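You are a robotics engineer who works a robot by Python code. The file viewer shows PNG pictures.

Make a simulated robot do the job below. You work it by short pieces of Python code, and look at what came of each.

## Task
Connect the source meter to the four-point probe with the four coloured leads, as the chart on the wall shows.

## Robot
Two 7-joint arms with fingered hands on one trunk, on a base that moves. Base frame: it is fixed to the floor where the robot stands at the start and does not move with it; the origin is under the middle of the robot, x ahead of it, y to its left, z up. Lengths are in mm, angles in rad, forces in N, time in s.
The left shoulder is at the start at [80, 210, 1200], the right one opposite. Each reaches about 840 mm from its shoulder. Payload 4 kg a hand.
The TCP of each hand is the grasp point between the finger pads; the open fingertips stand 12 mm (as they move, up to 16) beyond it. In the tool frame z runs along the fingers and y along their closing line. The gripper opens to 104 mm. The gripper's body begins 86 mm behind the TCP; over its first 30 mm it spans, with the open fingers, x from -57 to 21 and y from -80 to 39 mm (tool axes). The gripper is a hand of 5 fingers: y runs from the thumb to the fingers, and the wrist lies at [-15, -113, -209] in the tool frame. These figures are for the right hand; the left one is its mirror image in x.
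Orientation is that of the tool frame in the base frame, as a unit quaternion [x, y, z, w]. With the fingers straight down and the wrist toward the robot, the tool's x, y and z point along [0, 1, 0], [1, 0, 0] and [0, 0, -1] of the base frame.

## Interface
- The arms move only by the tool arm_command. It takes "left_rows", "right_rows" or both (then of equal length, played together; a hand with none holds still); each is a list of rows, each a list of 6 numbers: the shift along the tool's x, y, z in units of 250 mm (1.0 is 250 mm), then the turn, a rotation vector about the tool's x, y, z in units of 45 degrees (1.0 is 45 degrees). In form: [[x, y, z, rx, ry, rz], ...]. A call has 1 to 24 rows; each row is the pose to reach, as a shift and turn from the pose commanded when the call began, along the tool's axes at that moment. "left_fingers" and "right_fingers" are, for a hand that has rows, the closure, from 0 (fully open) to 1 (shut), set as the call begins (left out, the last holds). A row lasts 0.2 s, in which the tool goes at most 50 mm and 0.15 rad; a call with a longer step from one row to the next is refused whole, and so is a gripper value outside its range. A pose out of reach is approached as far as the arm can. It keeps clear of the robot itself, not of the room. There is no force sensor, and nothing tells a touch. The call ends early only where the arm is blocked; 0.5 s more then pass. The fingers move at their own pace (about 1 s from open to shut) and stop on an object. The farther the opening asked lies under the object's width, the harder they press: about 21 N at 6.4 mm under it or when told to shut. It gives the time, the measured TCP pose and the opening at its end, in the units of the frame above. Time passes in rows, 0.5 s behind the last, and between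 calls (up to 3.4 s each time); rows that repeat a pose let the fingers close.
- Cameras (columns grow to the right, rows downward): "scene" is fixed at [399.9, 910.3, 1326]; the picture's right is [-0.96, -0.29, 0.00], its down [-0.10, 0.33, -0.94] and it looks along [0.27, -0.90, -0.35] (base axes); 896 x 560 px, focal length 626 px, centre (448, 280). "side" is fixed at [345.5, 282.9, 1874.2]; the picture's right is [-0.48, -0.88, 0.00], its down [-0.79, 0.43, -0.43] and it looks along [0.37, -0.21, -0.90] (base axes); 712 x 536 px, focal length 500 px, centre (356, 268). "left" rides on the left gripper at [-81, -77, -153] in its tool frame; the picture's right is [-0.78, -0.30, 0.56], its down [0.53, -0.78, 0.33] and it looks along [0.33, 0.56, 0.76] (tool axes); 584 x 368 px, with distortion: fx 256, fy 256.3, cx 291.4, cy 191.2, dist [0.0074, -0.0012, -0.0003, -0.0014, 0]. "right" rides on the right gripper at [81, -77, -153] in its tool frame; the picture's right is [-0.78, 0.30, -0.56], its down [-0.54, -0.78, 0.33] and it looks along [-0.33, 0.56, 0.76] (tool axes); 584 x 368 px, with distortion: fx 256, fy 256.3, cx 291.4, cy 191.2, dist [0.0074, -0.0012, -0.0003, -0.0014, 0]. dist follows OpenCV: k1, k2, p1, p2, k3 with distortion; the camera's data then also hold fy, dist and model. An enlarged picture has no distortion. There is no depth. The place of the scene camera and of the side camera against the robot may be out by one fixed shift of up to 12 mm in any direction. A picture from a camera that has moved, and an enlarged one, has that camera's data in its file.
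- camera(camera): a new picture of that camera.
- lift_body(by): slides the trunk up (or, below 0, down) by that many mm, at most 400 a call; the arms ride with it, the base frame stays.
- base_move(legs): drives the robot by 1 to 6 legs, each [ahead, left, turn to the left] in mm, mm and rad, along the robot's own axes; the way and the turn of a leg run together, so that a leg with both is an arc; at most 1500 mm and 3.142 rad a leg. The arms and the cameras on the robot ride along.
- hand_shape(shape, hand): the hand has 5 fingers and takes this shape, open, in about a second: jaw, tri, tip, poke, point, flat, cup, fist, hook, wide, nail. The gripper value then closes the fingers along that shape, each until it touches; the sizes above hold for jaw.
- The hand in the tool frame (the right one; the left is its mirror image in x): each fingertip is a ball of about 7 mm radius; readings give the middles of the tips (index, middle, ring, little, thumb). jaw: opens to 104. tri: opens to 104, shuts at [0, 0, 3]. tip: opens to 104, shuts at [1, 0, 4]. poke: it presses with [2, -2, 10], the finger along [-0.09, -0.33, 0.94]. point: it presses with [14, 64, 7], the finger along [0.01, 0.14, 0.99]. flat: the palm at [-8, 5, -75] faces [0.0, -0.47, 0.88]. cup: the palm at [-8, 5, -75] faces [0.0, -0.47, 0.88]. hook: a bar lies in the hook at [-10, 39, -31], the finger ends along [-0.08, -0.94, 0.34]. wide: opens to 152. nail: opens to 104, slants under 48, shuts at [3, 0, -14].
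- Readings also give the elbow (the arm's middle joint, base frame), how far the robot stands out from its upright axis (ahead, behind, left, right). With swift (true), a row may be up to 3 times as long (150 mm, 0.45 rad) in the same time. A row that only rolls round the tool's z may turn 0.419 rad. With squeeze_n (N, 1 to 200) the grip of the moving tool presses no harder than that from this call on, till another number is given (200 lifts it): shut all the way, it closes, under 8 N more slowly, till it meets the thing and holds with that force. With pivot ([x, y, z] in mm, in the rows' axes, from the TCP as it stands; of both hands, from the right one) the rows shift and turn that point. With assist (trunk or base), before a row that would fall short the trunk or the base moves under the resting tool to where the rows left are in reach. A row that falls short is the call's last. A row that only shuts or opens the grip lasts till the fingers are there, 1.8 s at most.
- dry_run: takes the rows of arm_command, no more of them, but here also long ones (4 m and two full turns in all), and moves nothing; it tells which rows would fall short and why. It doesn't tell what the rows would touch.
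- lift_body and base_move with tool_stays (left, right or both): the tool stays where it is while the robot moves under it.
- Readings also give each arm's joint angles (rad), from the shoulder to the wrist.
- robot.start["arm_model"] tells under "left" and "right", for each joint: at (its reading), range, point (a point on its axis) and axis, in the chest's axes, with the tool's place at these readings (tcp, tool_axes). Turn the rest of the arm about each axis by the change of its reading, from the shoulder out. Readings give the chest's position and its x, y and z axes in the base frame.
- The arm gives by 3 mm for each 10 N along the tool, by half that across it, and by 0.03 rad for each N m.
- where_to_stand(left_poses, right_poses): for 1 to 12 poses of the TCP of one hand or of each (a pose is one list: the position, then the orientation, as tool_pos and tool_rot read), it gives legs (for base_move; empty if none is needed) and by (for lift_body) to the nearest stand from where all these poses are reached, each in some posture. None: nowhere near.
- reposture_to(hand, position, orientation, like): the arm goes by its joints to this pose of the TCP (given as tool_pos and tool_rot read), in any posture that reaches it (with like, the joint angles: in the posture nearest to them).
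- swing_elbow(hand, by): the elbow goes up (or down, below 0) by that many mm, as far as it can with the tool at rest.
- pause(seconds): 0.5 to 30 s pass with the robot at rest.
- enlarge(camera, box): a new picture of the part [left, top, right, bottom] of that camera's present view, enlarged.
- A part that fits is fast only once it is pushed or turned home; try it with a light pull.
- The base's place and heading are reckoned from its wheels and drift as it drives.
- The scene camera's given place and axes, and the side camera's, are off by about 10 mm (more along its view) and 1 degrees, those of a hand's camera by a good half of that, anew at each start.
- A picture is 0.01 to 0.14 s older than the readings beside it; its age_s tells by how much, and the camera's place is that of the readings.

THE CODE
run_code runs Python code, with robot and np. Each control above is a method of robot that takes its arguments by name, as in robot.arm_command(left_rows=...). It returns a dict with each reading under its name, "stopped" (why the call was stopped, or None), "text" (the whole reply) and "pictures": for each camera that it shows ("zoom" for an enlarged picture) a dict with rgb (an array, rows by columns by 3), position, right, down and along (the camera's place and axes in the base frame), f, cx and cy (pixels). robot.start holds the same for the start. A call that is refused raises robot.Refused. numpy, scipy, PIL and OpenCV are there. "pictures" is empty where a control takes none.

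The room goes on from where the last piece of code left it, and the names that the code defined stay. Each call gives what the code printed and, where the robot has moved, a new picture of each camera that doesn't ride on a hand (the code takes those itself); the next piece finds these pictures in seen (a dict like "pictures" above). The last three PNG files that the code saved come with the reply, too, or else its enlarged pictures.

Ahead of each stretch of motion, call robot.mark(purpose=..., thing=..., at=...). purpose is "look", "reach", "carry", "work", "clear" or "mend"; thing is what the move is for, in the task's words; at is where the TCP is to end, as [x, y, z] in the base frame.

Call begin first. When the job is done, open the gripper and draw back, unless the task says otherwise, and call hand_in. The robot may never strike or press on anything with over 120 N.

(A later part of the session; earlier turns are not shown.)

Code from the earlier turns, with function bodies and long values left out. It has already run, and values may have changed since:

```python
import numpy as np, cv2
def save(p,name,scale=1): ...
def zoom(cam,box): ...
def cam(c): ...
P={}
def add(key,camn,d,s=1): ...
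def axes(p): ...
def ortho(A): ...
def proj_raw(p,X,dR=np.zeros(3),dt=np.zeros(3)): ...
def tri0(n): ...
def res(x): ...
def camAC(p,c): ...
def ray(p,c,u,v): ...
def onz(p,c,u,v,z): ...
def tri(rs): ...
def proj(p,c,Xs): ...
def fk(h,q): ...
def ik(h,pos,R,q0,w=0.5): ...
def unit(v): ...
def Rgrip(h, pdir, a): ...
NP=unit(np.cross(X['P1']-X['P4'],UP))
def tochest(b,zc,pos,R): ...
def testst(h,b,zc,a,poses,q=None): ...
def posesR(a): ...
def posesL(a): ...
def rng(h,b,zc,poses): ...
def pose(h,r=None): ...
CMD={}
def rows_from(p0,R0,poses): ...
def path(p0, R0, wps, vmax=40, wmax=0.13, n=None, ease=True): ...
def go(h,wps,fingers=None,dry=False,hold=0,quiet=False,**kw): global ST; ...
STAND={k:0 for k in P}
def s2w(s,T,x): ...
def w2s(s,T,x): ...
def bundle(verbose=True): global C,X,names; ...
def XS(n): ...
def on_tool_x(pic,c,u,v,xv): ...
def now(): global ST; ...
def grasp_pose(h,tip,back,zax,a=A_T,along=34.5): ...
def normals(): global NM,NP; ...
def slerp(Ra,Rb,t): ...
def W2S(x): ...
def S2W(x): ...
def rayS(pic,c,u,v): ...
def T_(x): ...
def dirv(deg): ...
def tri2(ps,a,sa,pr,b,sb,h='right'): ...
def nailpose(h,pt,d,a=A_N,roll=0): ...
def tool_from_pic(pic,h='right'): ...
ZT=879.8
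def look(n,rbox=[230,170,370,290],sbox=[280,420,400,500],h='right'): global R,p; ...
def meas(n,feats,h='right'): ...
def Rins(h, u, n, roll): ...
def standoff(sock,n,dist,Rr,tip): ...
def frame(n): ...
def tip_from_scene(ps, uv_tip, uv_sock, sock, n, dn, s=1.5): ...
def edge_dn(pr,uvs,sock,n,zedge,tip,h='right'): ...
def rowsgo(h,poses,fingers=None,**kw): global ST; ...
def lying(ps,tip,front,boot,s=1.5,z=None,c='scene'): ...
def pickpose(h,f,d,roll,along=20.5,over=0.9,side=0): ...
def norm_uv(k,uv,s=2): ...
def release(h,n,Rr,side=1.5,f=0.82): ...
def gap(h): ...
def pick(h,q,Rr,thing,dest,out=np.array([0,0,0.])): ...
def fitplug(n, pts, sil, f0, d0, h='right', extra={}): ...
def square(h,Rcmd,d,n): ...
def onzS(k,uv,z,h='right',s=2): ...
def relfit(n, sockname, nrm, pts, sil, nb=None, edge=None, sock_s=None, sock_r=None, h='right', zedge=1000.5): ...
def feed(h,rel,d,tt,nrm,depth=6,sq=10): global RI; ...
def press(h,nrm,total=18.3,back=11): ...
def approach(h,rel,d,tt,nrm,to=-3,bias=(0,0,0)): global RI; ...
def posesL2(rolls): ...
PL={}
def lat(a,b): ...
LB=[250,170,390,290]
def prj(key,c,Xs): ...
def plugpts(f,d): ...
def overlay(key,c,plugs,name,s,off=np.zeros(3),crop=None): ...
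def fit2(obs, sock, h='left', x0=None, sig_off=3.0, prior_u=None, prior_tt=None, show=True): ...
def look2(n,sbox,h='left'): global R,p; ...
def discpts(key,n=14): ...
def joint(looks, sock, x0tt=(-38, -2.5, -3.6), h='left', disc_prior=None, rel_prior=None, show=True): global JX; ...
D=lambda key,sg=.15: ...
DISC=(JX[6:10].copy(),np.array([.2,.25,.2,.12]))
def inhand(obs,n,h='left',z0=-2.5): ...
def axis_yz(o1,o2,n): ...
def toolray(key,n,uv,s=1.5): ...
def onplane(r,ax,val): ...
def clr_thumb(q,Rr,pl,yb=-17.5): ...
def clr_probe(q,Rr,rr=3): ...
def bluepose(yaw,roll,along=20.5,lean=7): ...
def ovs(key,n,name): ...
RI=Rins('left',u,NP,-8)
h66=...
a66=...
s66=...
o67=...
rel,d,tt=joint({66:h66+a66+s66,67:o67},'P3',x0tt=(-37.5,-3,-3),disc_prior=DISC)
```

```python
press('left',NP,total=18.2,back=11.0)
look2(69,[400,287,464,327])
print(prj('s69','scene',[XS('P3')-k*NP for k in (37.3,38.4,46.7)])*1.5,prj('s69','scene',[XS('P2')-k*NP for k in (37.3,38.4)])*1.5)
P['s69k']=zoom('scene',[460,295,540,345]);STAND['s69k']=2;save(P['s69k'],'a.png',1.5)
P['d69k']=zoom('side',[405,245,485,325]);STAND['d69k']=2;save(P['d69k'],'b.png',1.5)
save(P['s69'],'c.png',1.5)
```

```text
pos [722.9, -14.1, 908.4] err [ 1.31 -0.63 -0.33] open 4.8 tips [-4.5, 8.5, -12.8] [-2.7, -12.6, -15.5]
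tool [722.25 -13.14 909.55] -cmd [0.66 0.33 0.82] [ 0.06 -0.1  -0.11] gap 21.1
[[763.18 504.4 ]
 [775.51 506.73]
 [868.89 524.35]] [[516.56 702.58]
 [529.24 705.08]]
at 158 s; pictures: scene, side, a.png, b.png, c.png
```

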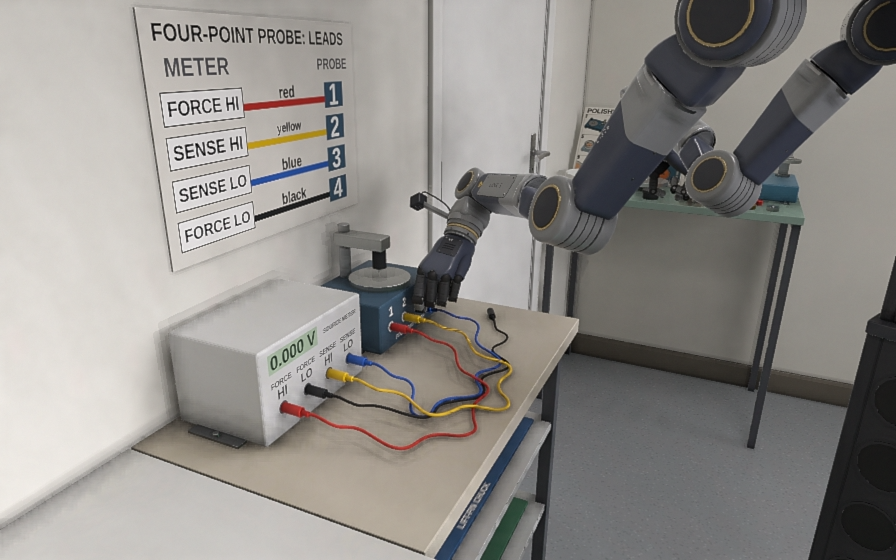

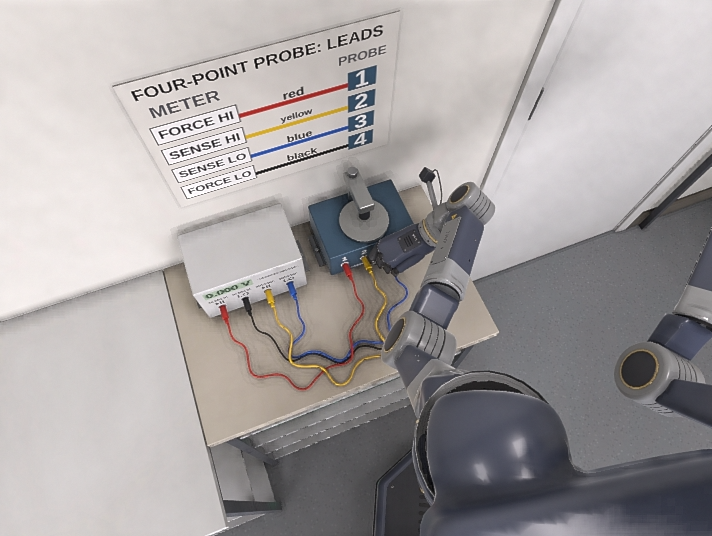

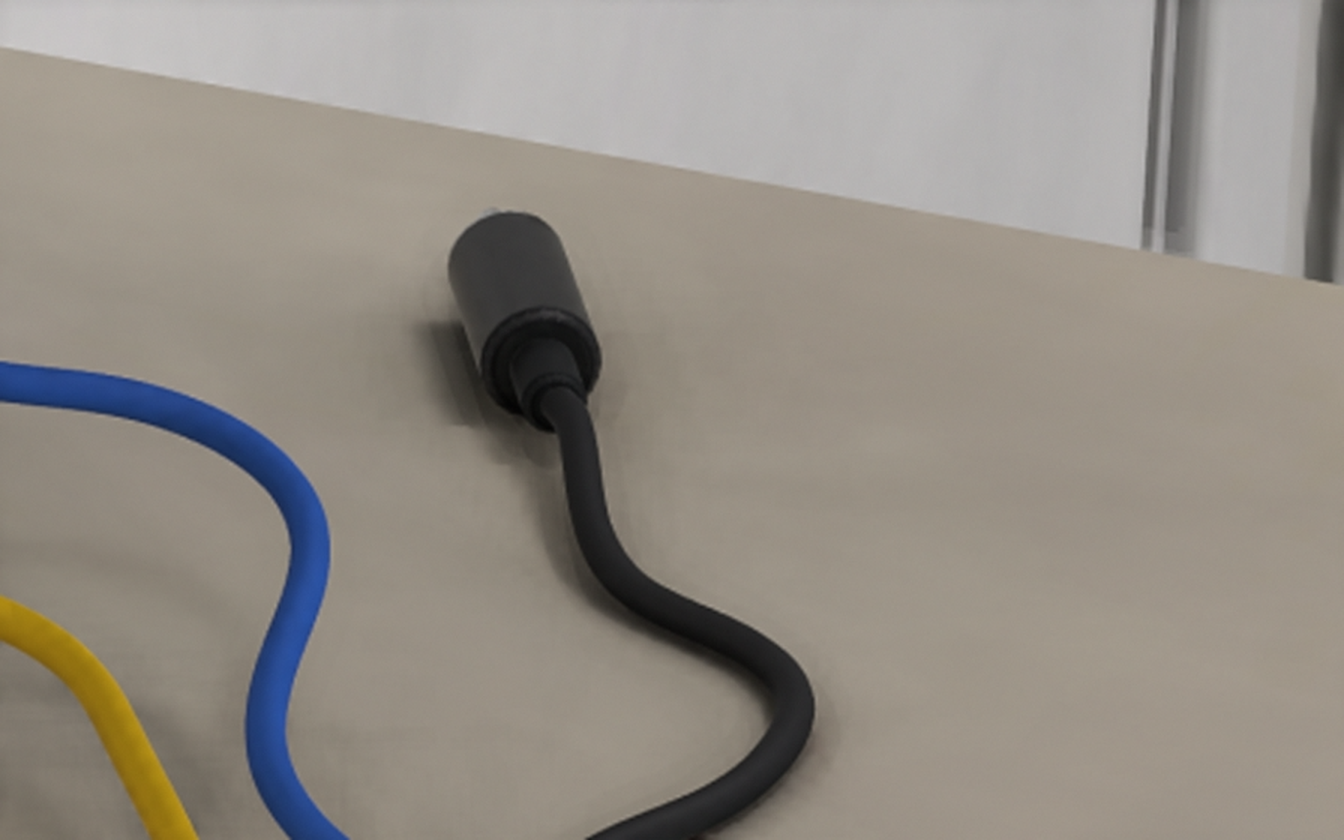

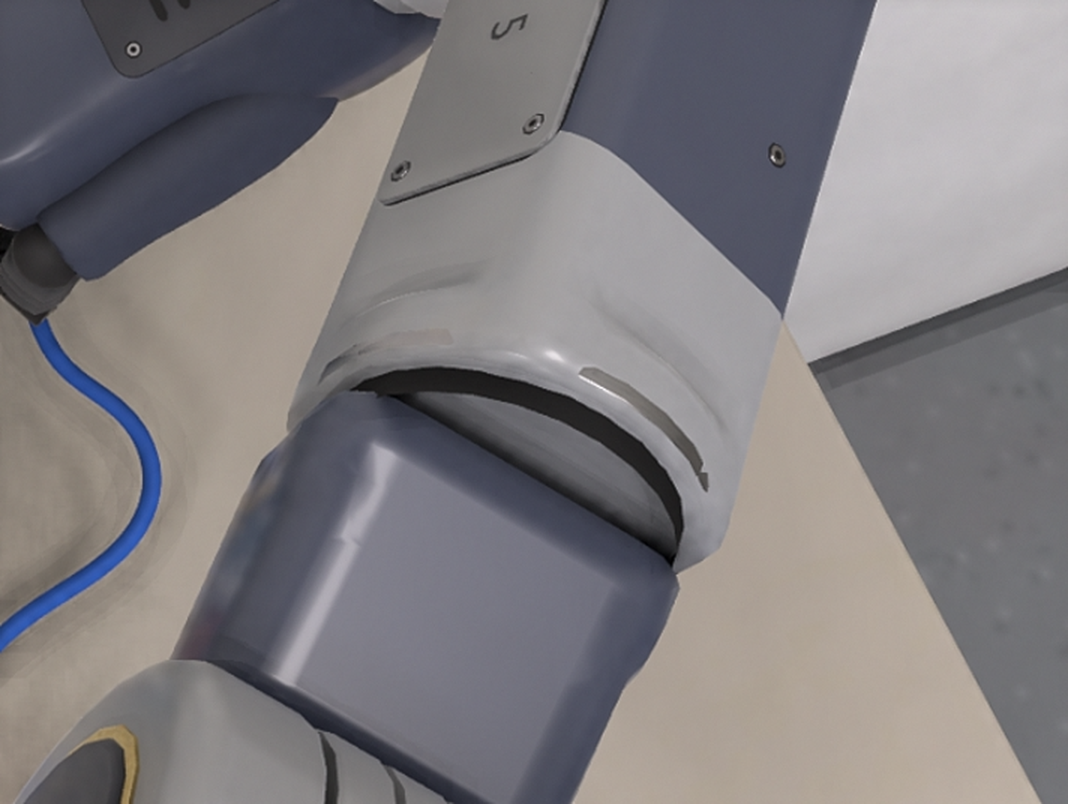

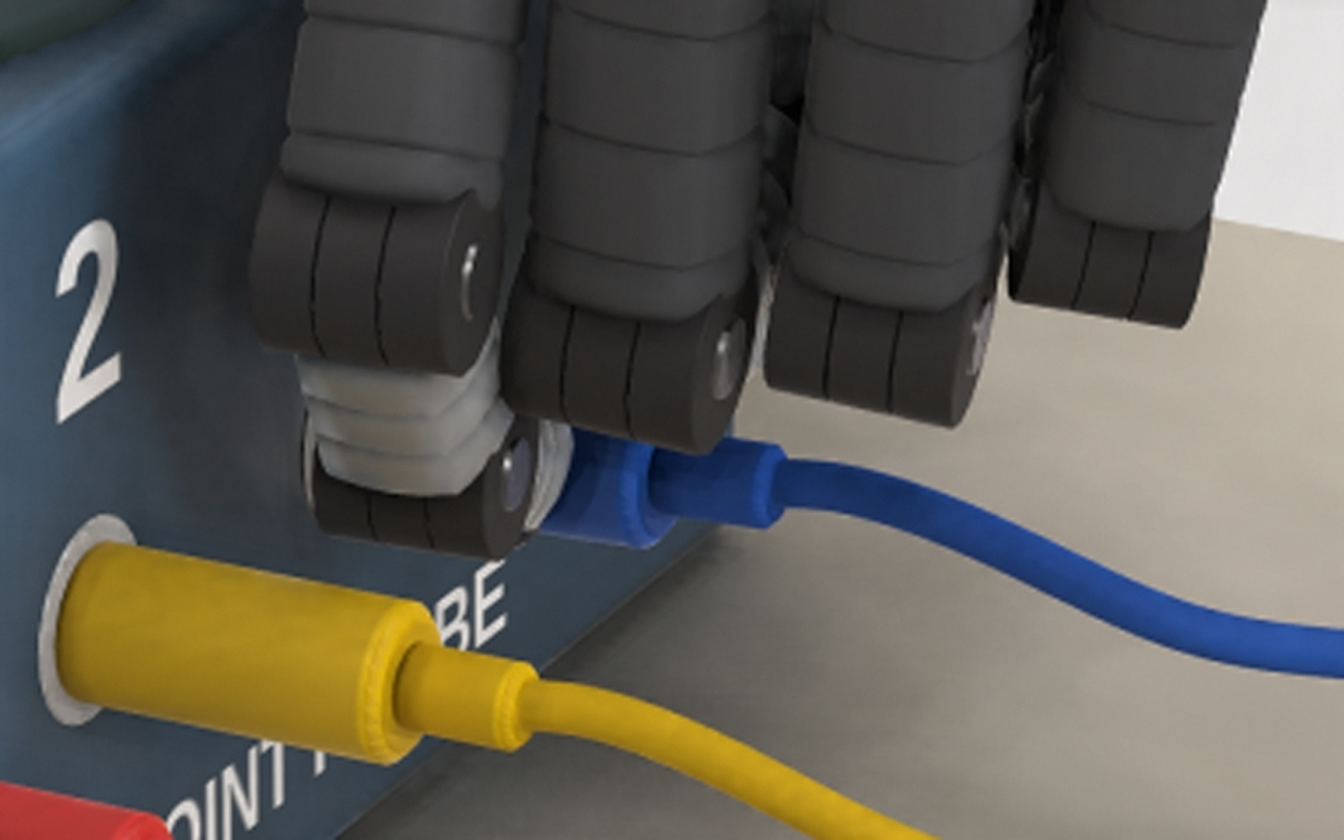

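```python
o=[]
for uv in [(503,264),(541,362),(556,403)]:
    a,v=rayS(P['s69k'],'scene',uv[0]/1.5,uv[1]/1.5);o.append(a+v*(ZT+6.3-a[2])/v[2])
d=unit(o[0]-o[2]);f=(o[0]+(o[1]+27.6*d)+(o[2]+38.2*d))/3;print(o,np.linalg.norm(o[0]-o[2]),f,np.degrees(np.arctan2(d[1],d[0])))
PL['K']=(f,d)
qK,RK_=pickpose('left',f,d,3,along=21.5);qK=qK+[1.5,0,0];print(qK,clr_probe(qK,RK_).min())
c0,R0=CMD['left'];c1=c0-16*NP-1.5*RI[:,1]+[0,0,29]
wps=[(np.array([672,-25,946.]),slerp(R0,RK_,.25)),(qK+[8,18,45],slerp(R0,RK_,.85)),(qK+[0,0,19],RK_)]
ps=path(c1,R0,wps,vmax=28);print([round(float(clr_probe(a,b).min()),1) for a,b in ps])
print(robot.dry_run(left_rows=rows_from(c0,R0,[(c1,R0)]+ps+[(qK,RK_)]))['text'][:100])
# blue lead near the index side
for uv in [(100,390),(230,440),(305,520),(295,620),(265,720)]:
    a,v=rayS(P['s69k'],'scene',uv[0]/1.5,uv[1]/1.5);x=a+v*(ZT+2.5-a[2])/v[2];print(np.round(x),np.round(RK_.T@(x-qK)))
```

```text
[array([ 635.69, -117.19,  886.1 ]), array([625.48, -92.34, 886.1 ]), array([621.43, -82.23, 886.1 ])] 37.76072806085608 [ 635.82 -117.56  886.1 ] -67.81314778158412
[628.25 -96.02 874.48] 49.8171634008599
[39.9, 49.5, 53.1, 53.1, 51.5, 49.5, 48.5, 49.0, 49.5, 49.8]
every row is in reach
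left fingertips at the last pose, as now bent (base frame): [[636.0, -94.0, 88
[670. -79. 882.] [ -1.  45. -10.]
[654. -70. 882.] [ 13.  33. -11.]
[641. -53. 882.] [ 34.  27. -13.]
[636. -29. 882.] [ 58.  31. -17.]
[632.  -5. 882.] [ 81.  37. -20.]
at 158 s; pictures: scene, side
```

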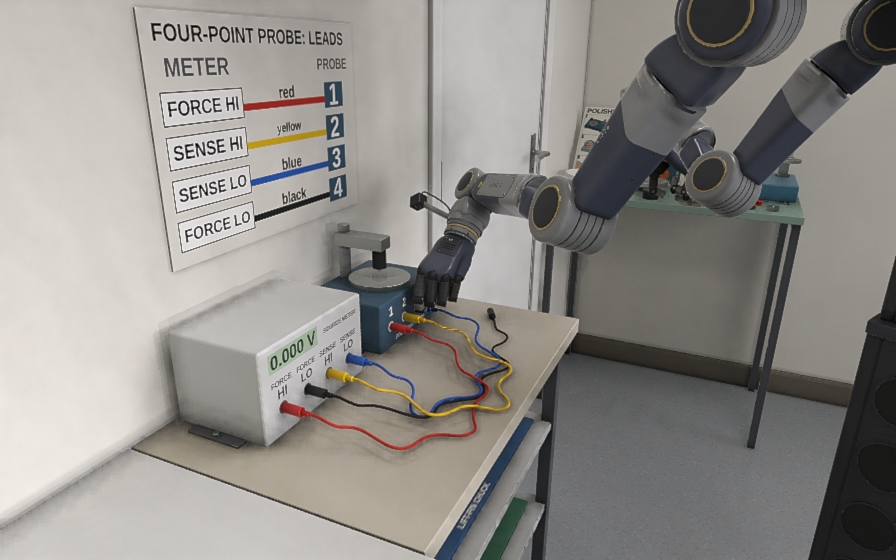

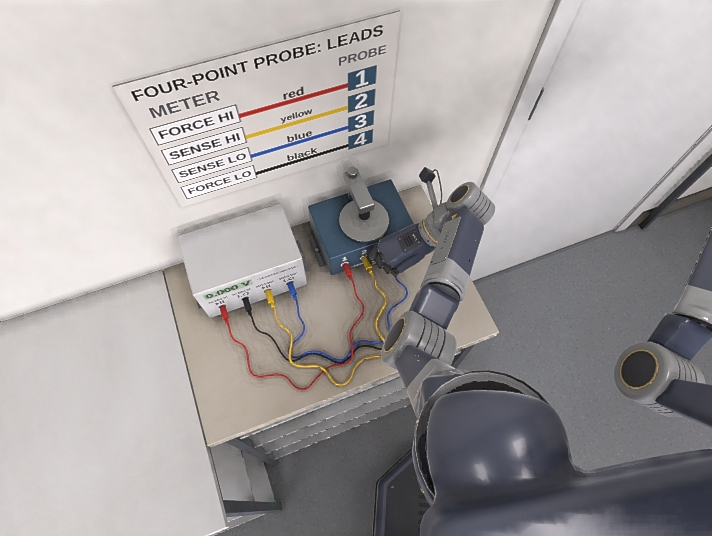

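```python
robot.mark(purpose='clear',thing='blue lead, probe end',at=[float(x) for x in c1])
release('left',NP,RI,side=2.0)
robot.mark(purpose='reach',thing='black lead, probe end',at=[float(x) for x in qK])
go('left',wps,fingers=0.79,vmax=28)
look(70,LB,[455,285,535,335],h='left')
P['s70p']=zoom('scene',[378,290,462,343]);STAND['s70p']=2;save(P['s70p'],'c.png',1.5)
```

```text
pos [702.8, -13.0, 936.9] err [-2.8   0.41 -0.55] open 19.9 tips [-3.1, 17.5, -13.9] [-3.1, -17.6, -15.0]
rows 10 pos [626.2 -96.3 892.5] err [-2.05 -0.28 -0.98] rot err deg [-0.27  0.07  0.13] open 22.0 tips [-2.6, 18.0, -13.4] [-1.9, -18.9, -14.6] q [0.312, 0.162, -0.723, 1.504, -0.459, -1.407, 1.452] elbow [349.2, 156.5, 1071.3] chest z 1368.1
tool [627.59 -95.42 894.2 ] -cmd [-0.66  0.6   0.72] [-0.24 -0.1   0.17]
at 162 s; pictures: scene, side, a.png, b.png, c.png
```

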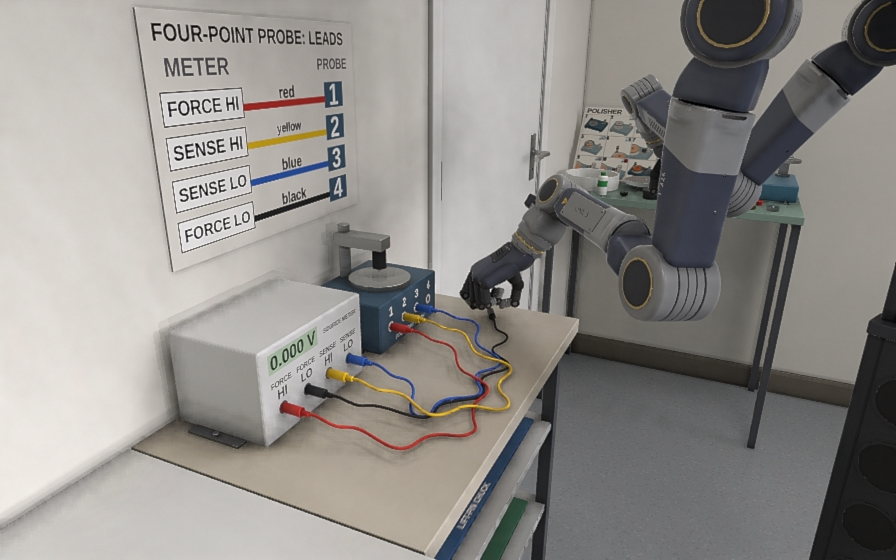

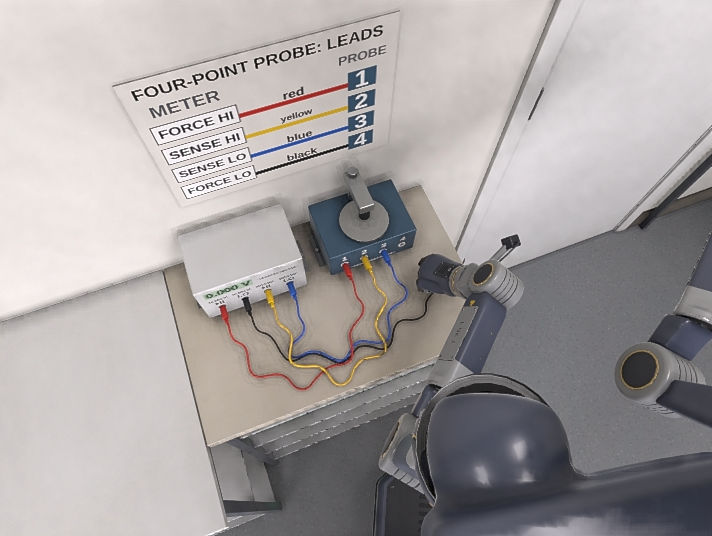

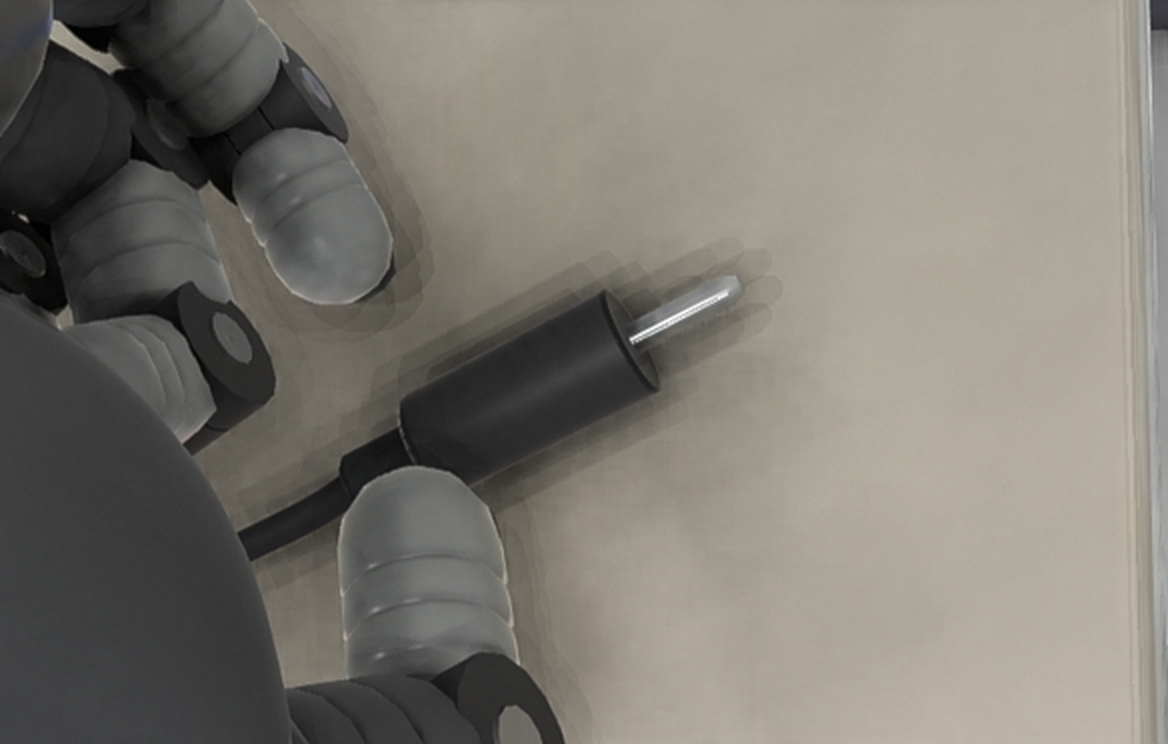

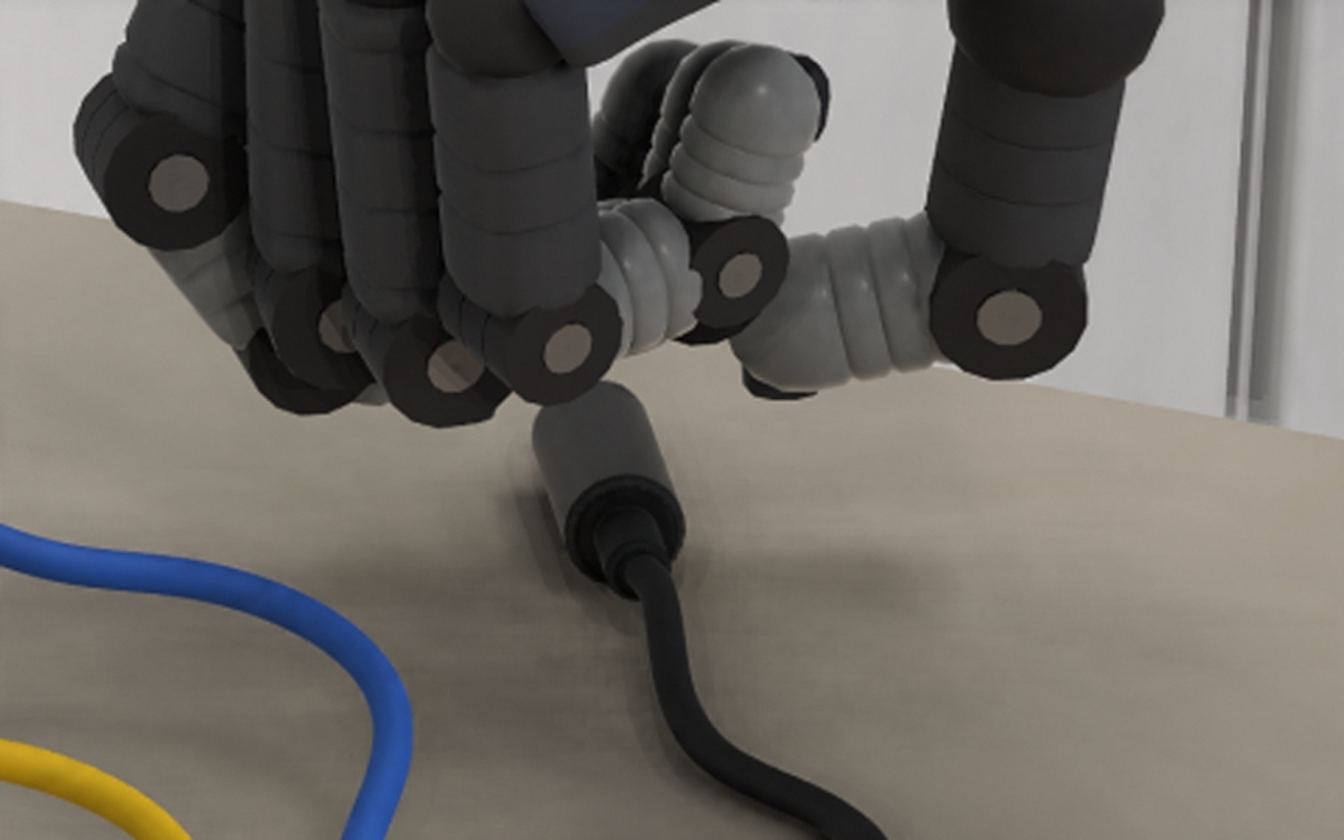

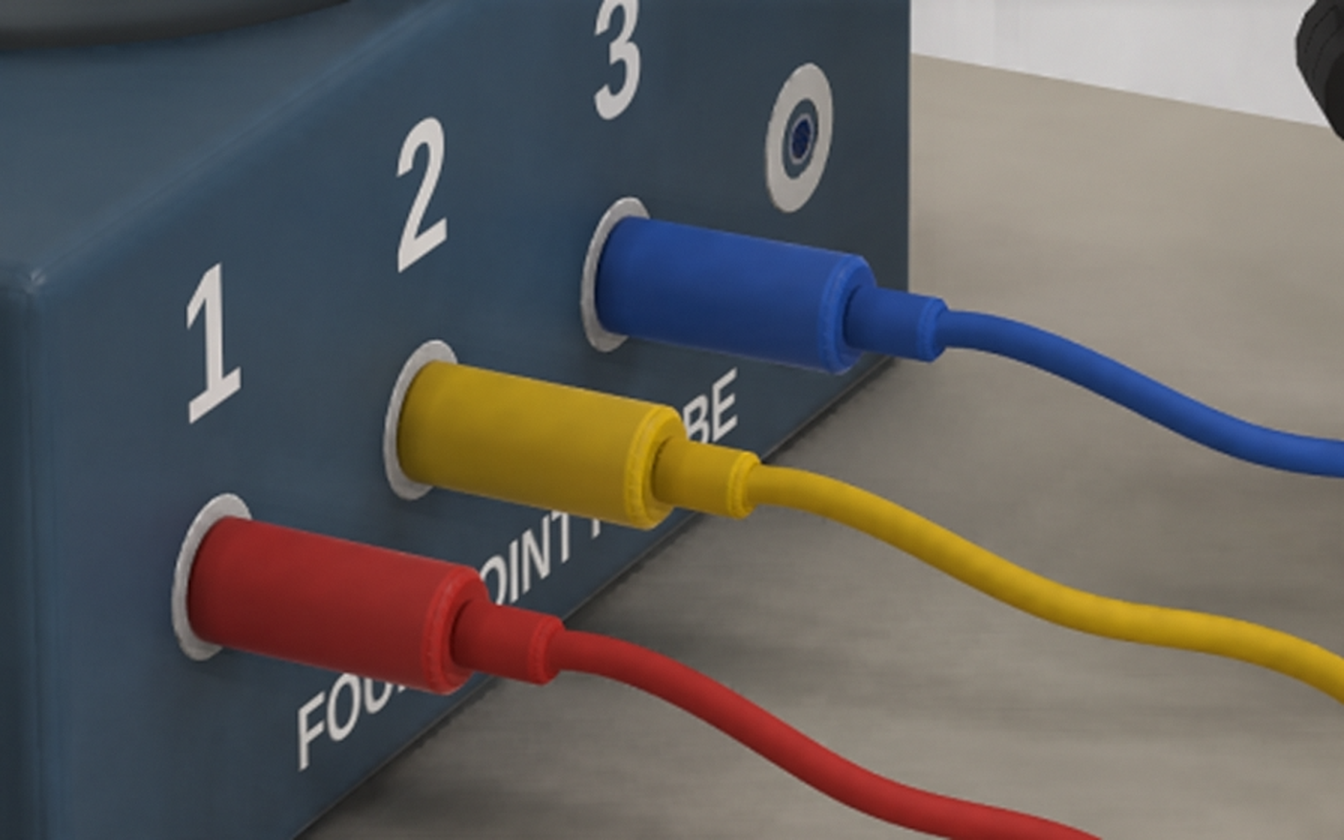

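```python
def hov(n,uv):
    p_,R_=tool_from_pic(P['r%s'%n],'left');a,v=rayS(P['r%s'%n],'left',uv[0]/2,uv[1]/2);x=a+v*((p_[2]-19.6+11.6)-a[2])/v[2];return R_.T@(x-p_)
gy=0.5*(hov(58,(608,335))+hov(58,(402,448)));gk=0.5*(hov(70,(633,340))+hov(70,(423,446)));print(gy,gk)
dl=RK_@(gk-gy+[0,.6,0]);dl[2]=0;print(dl)
qK2=qK+dl
ok=pick('left',qK2,RK_,'black lead, probe end',XS('P4')-40*NP)
look2(71,[455,280,535,330])
```

```text
[-7.62  2.42  8.88] [-10.04   0.99   9.3 ]
[ 0.13 -2.59  0.  ]
pos [626.0, -97.9, 874.8] err [-2.38  0.71  0.32] open 7.8 tips [-2.1, 10.0, -14.3] [-2.6, -13.1, -15.5]
gap 22.2
tool [626.51 -98.14 900.49] -cmd [-1.87  0.46  1.02] [-0.21 -0.02  0.13] gap 22.2
at 166 s; pictures: scene, side, a.png, b.png, c.png
```

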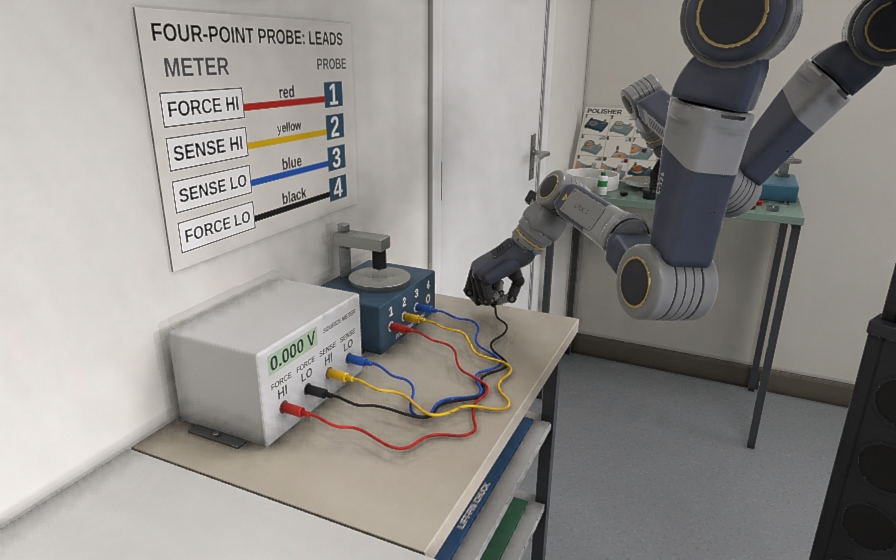

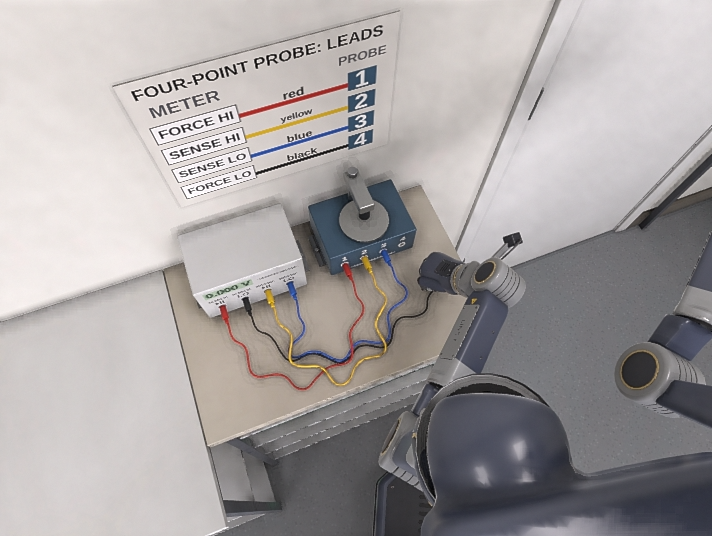

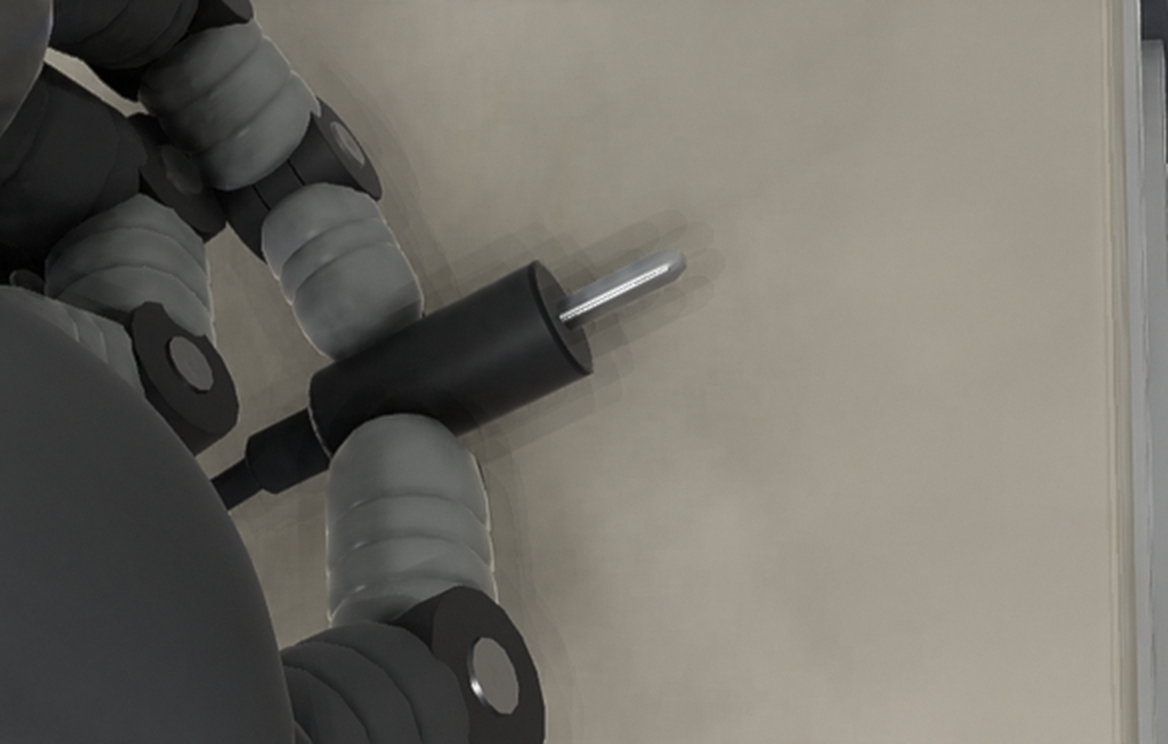

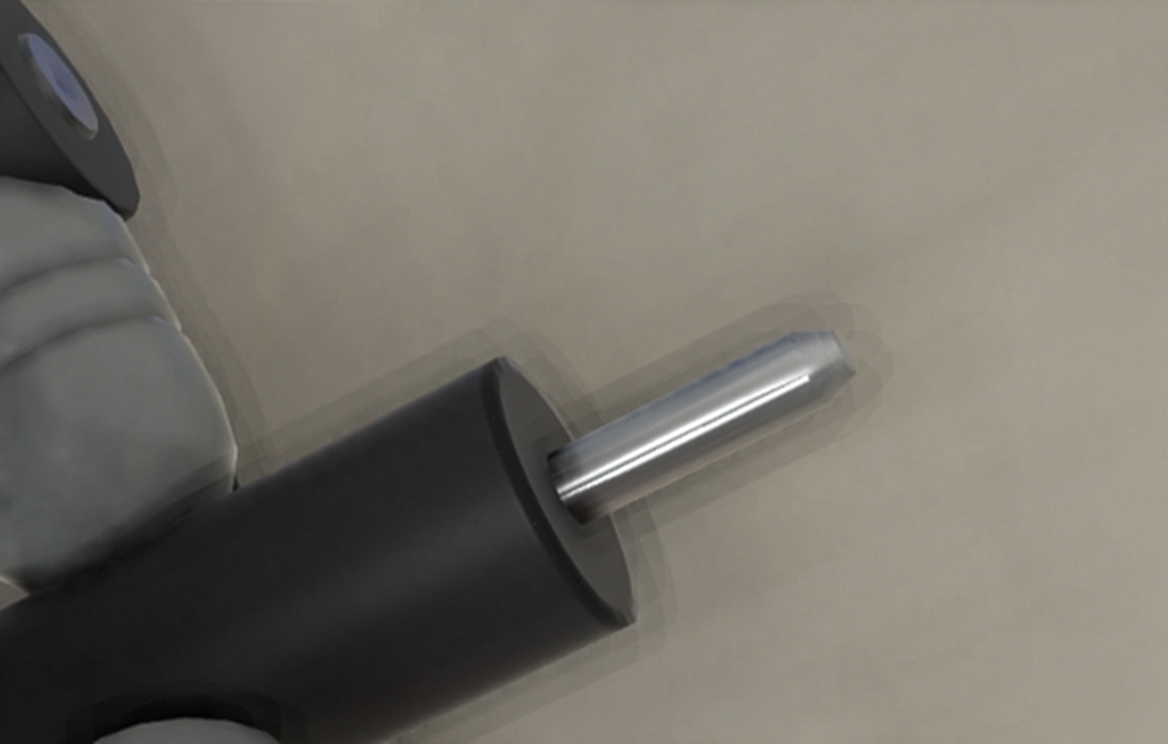

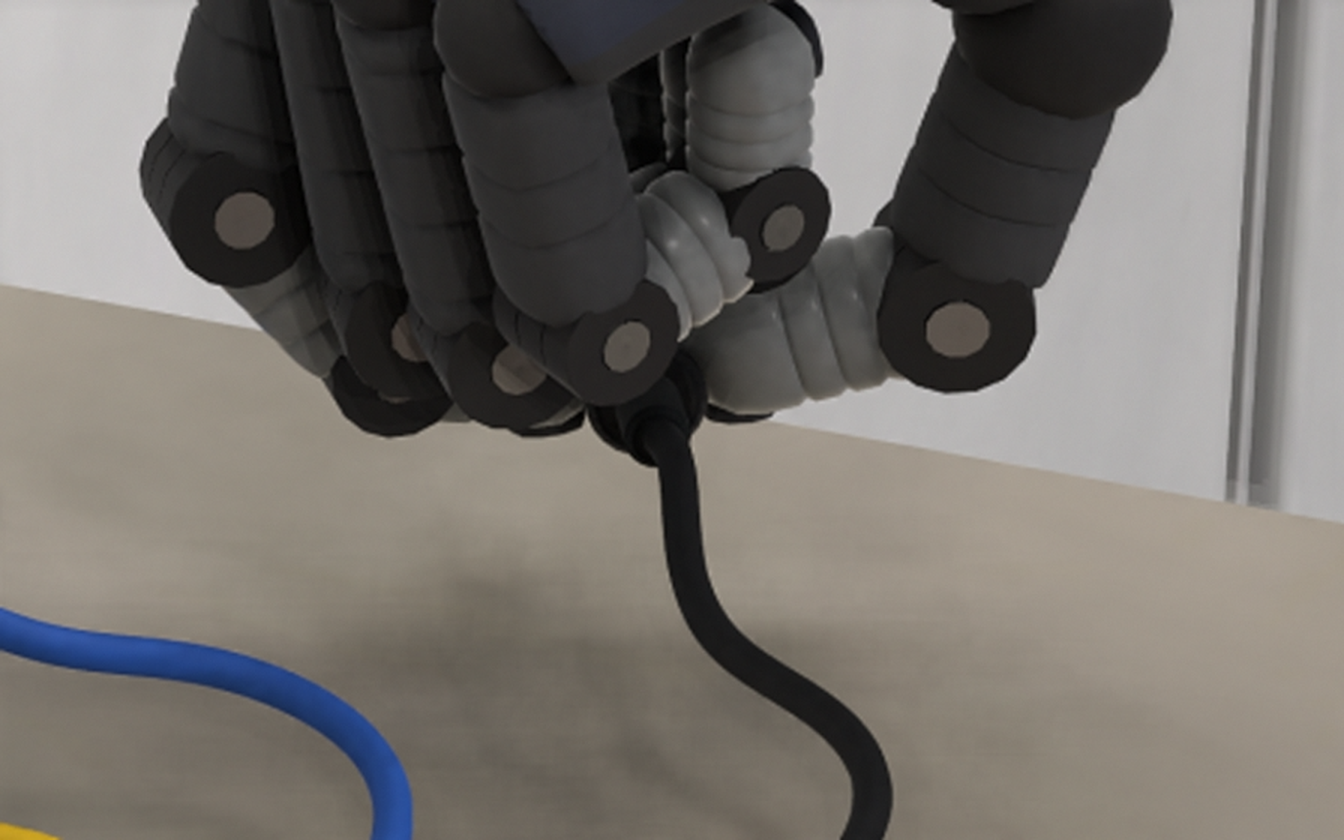

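```python
h71=[('r71z',2,'tip',(843,352),.15),('r71z',2,'front',(568,490),.15),('r71',2,'boot',(259,464),.3),('r71z',2,'sil',(350,436),.08),('r71z',2,'sil',(470,376),.08),('r71z',2,'sil',(420,725),.08),('r71z',2,'sil',(600,638),.08)]
tt,u=inhand(h71,71)
if not(0.09<u[2]<0.16): u=unit([u[0],u[1]-0.5*(u[2]-0.125),0.125]);tt=np.array([-37.2,-1.3,-3.8]);print('typical pitch taken',u)
RI=Rins('left',u,NP,-8);so=standoff(XS('P4'),NP,30,RI,tt)+[1.5,1.3,0];print(so)
c0,R0=CMD['left']
wps=[(np.array([634,-88,914.]),slerp(R0,RI,.3)),(so+[-17,-8,7],slerp(R0,RI,.8)),(so,RI)]
ps=path(c0,R0,wps,vmax=22);cl=[round(float(clr_probe(a,b).min()),1) for a,b in ps];print(cl)
t_=go('left',wps,dry=True,vmax=22);print(t_[:100])
if min(cl)>6 and t_.startswith('every'):
    robot.mark(purpose='carry',thing='black lead, probe end',at=[float(x) for x in so])
    go('left',wps,fingers=1.0,squeeze_n=10,vmax=22)
    look2(72,[419,279,483,319])
    save(P['r72z'],'b.png',2);save(P['s72'],'c.png',1.5);save(P['r72w'],'d.png',2)
```

```text
rms 0.43 tool tip [-36.64  -0.55  -2.64] u [-0.991, -0.034, 0.129]
[672.45 -53.58 909.39]
[50.9, 53.3, 55.7, 57.9, 59.5, 60.2, 59.6, 56.4, 54.6]
every row is in reach
left fingertips at the last pose, as now bent (base frame): [[673.0, -45.0, 92
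rows 9 pos [670.4 -54.4 908.6] err [-2.05 -0.82 -0.79] rot err deg [ 0.06 -0.02  0.08] open 6.0 tips [-3.4, 8.7, -12.7] [-1.8, -11.7, -16.3] q [-0.058, 0.62, -0.449, 0.88, -0.354, -1.979, 2.405] elbow [448.2, 66.6, 1110.5] chest z 1369.7
tool [671.36 -53.95 911.24] -cmd [-1.1  -0.37  1.85] [ 0.   -0.01  0.01] gap 20.4
at 168 s; pictures: scene, side, b.png, c.png, d.png
```

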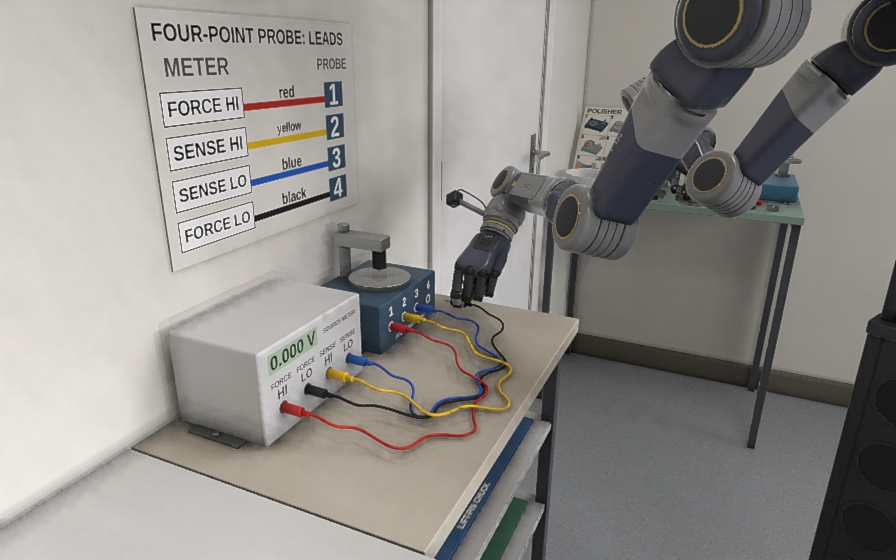

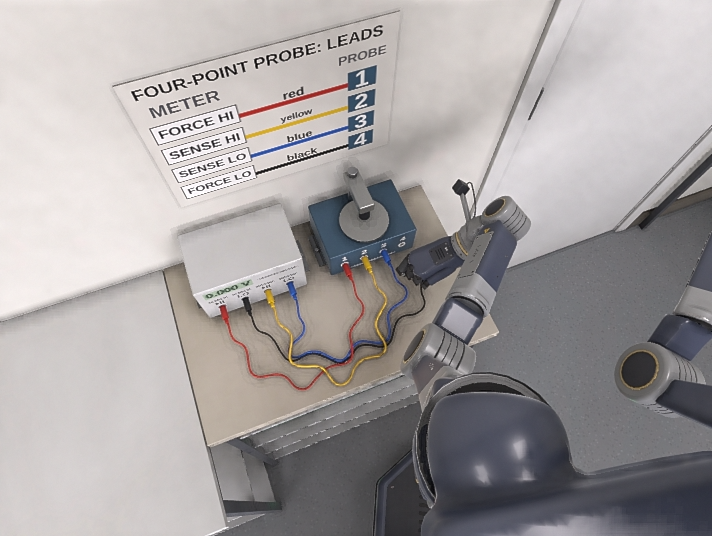

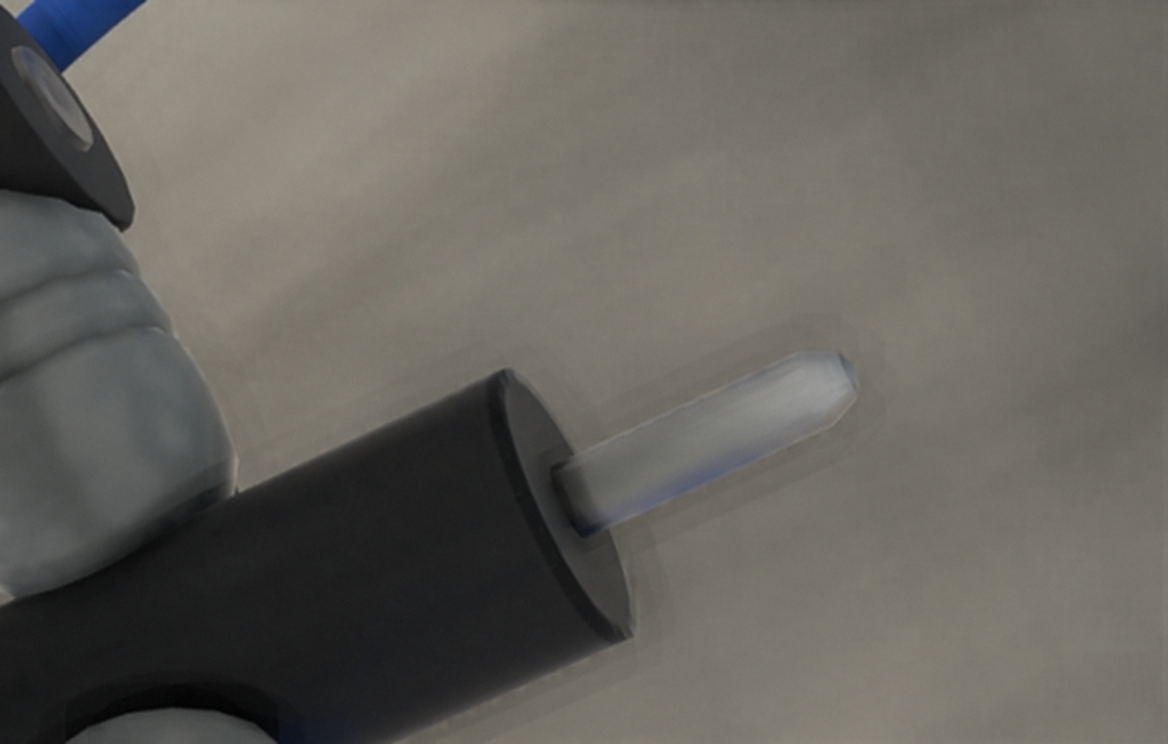

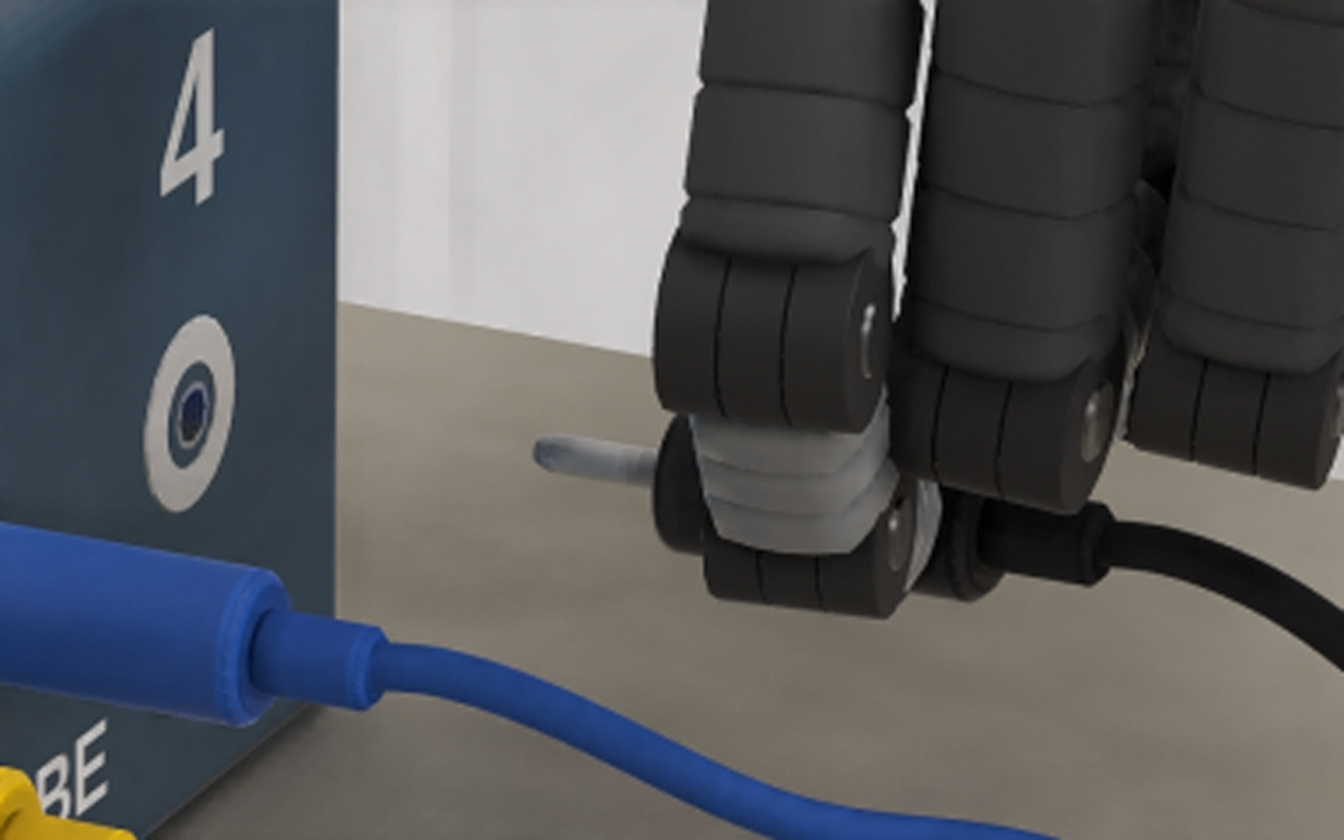

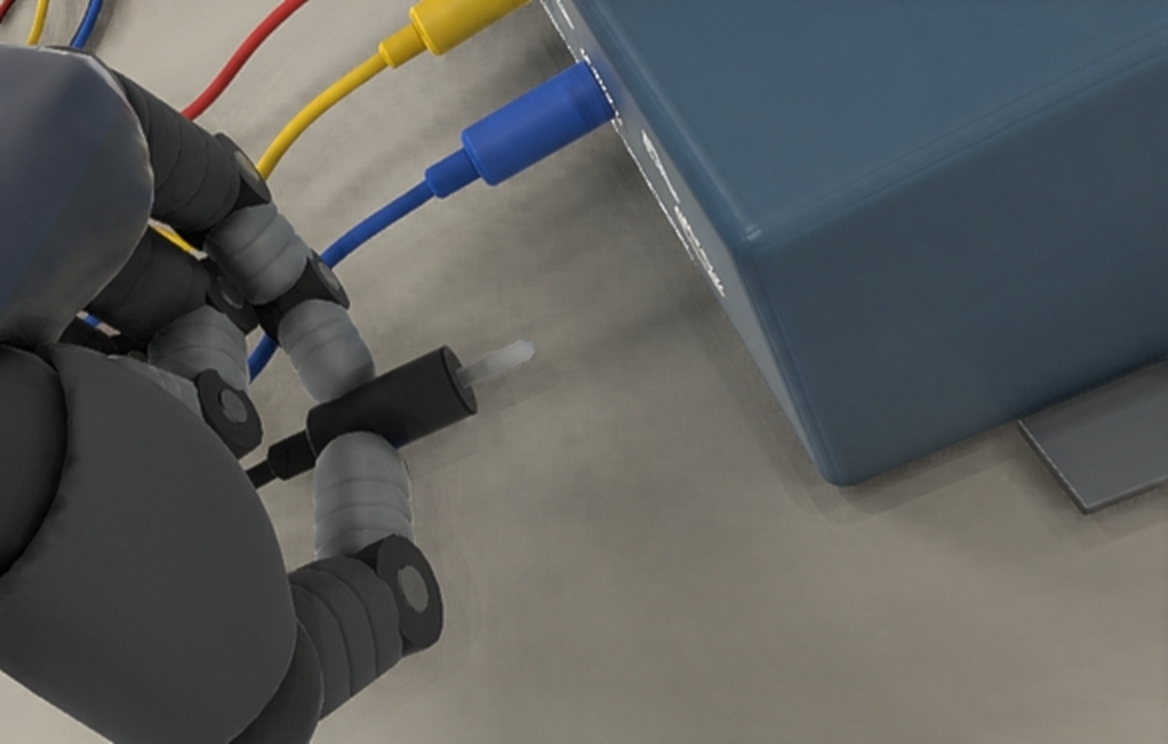

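```python
h72=[('r72z',2,'tip',(848,372),.15),('r72z',2,'front',(570,503),.15),('r72z',2,'sil',(350,441),.08),('r72z',2,'sil',(470,386),.08),('r72z',2,'sil',(420,731),.08),('r72z',2,'sil',(600,650),.08),('r72w',2,'boot',(275,462),.4)]
a72=[('r72w',2,'P4',(699,250),.4),('r72w',2,'N3',(530,91),.3),('r72w',2,'N3',(560,149),.3),('r72w',2,'P3-38',(435,183),.6),('r72w',2,'P2-38',(387,54),.6)]
s72=[('s72',1.5,'P4',(192,413),.15),('s72',1.5,'tip',(533,453),.2),('s72',1.5,'boot',(1096,543),.3),('s72',1.5,'sil',(935,595),.2),('s72',1.5,'pin',(620,442),.15),('s72',1.5,'pin',(620,482),.15),('s72',1.5,'bsil',(1040,577),.3)]
rel,d,tt=joint({72:h72+a72+s72},'P4',x0tt=(-37,-1.5,-3),disc_prior=DISC)
if -36<rel[0]<-26 and np.hypot(rel[1],rel[2])<6:
    robot.mark(purpose='carry',thing='black lead, probe end',at=[float(x) for x in XS('P4')-40*NP])
    approach('left',rel,d,tt,NP,to=-3.3,bias=(0,0,0))
    look2(73,[411,279,475,319])
    save(P['r73w'],'b.png',2)
```

```text
72 tip (n,t,z), yaw,pitch [-30.84  -2.76   1.14  -1.08  -1.2 ] +- [0.27 0.28 0.19 0.39 0.27] cam off [-1.13 -1.92 -1.75] [0.04 0.14 0.16]
rms 0.69 max 3.1 tool tip [-37.1   -2.08  -3.75] u [-0.988, -0.058, 0.144] disc [58.27  0.25 54.19 51.95] +- [0.2  0.25 0.2  0.12]
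rows 4 pos [696.7 -56.2 907.3] err [-3.48 -1.16 -0.19] rot err deg [ 0.09 -0.04 -0.16] open 6.0 tips [-3.4, 8.7, -12.7] [-1.8, -11.7, -16.3] q [-0.058, 0.696, -0.433, 0.749, -0.353, -1.909, 2.417] elbow [466.3, 53.4, 1130.8] chest z 1369.7
tool [698.26 -54.62 909.01] -cmd [-1.92  0.42  1.53] [ 0.11 -0.03 -0.2 ] gap 20.4
at 169 s; pictures: scene, side, a.png, c.png, b.png
```

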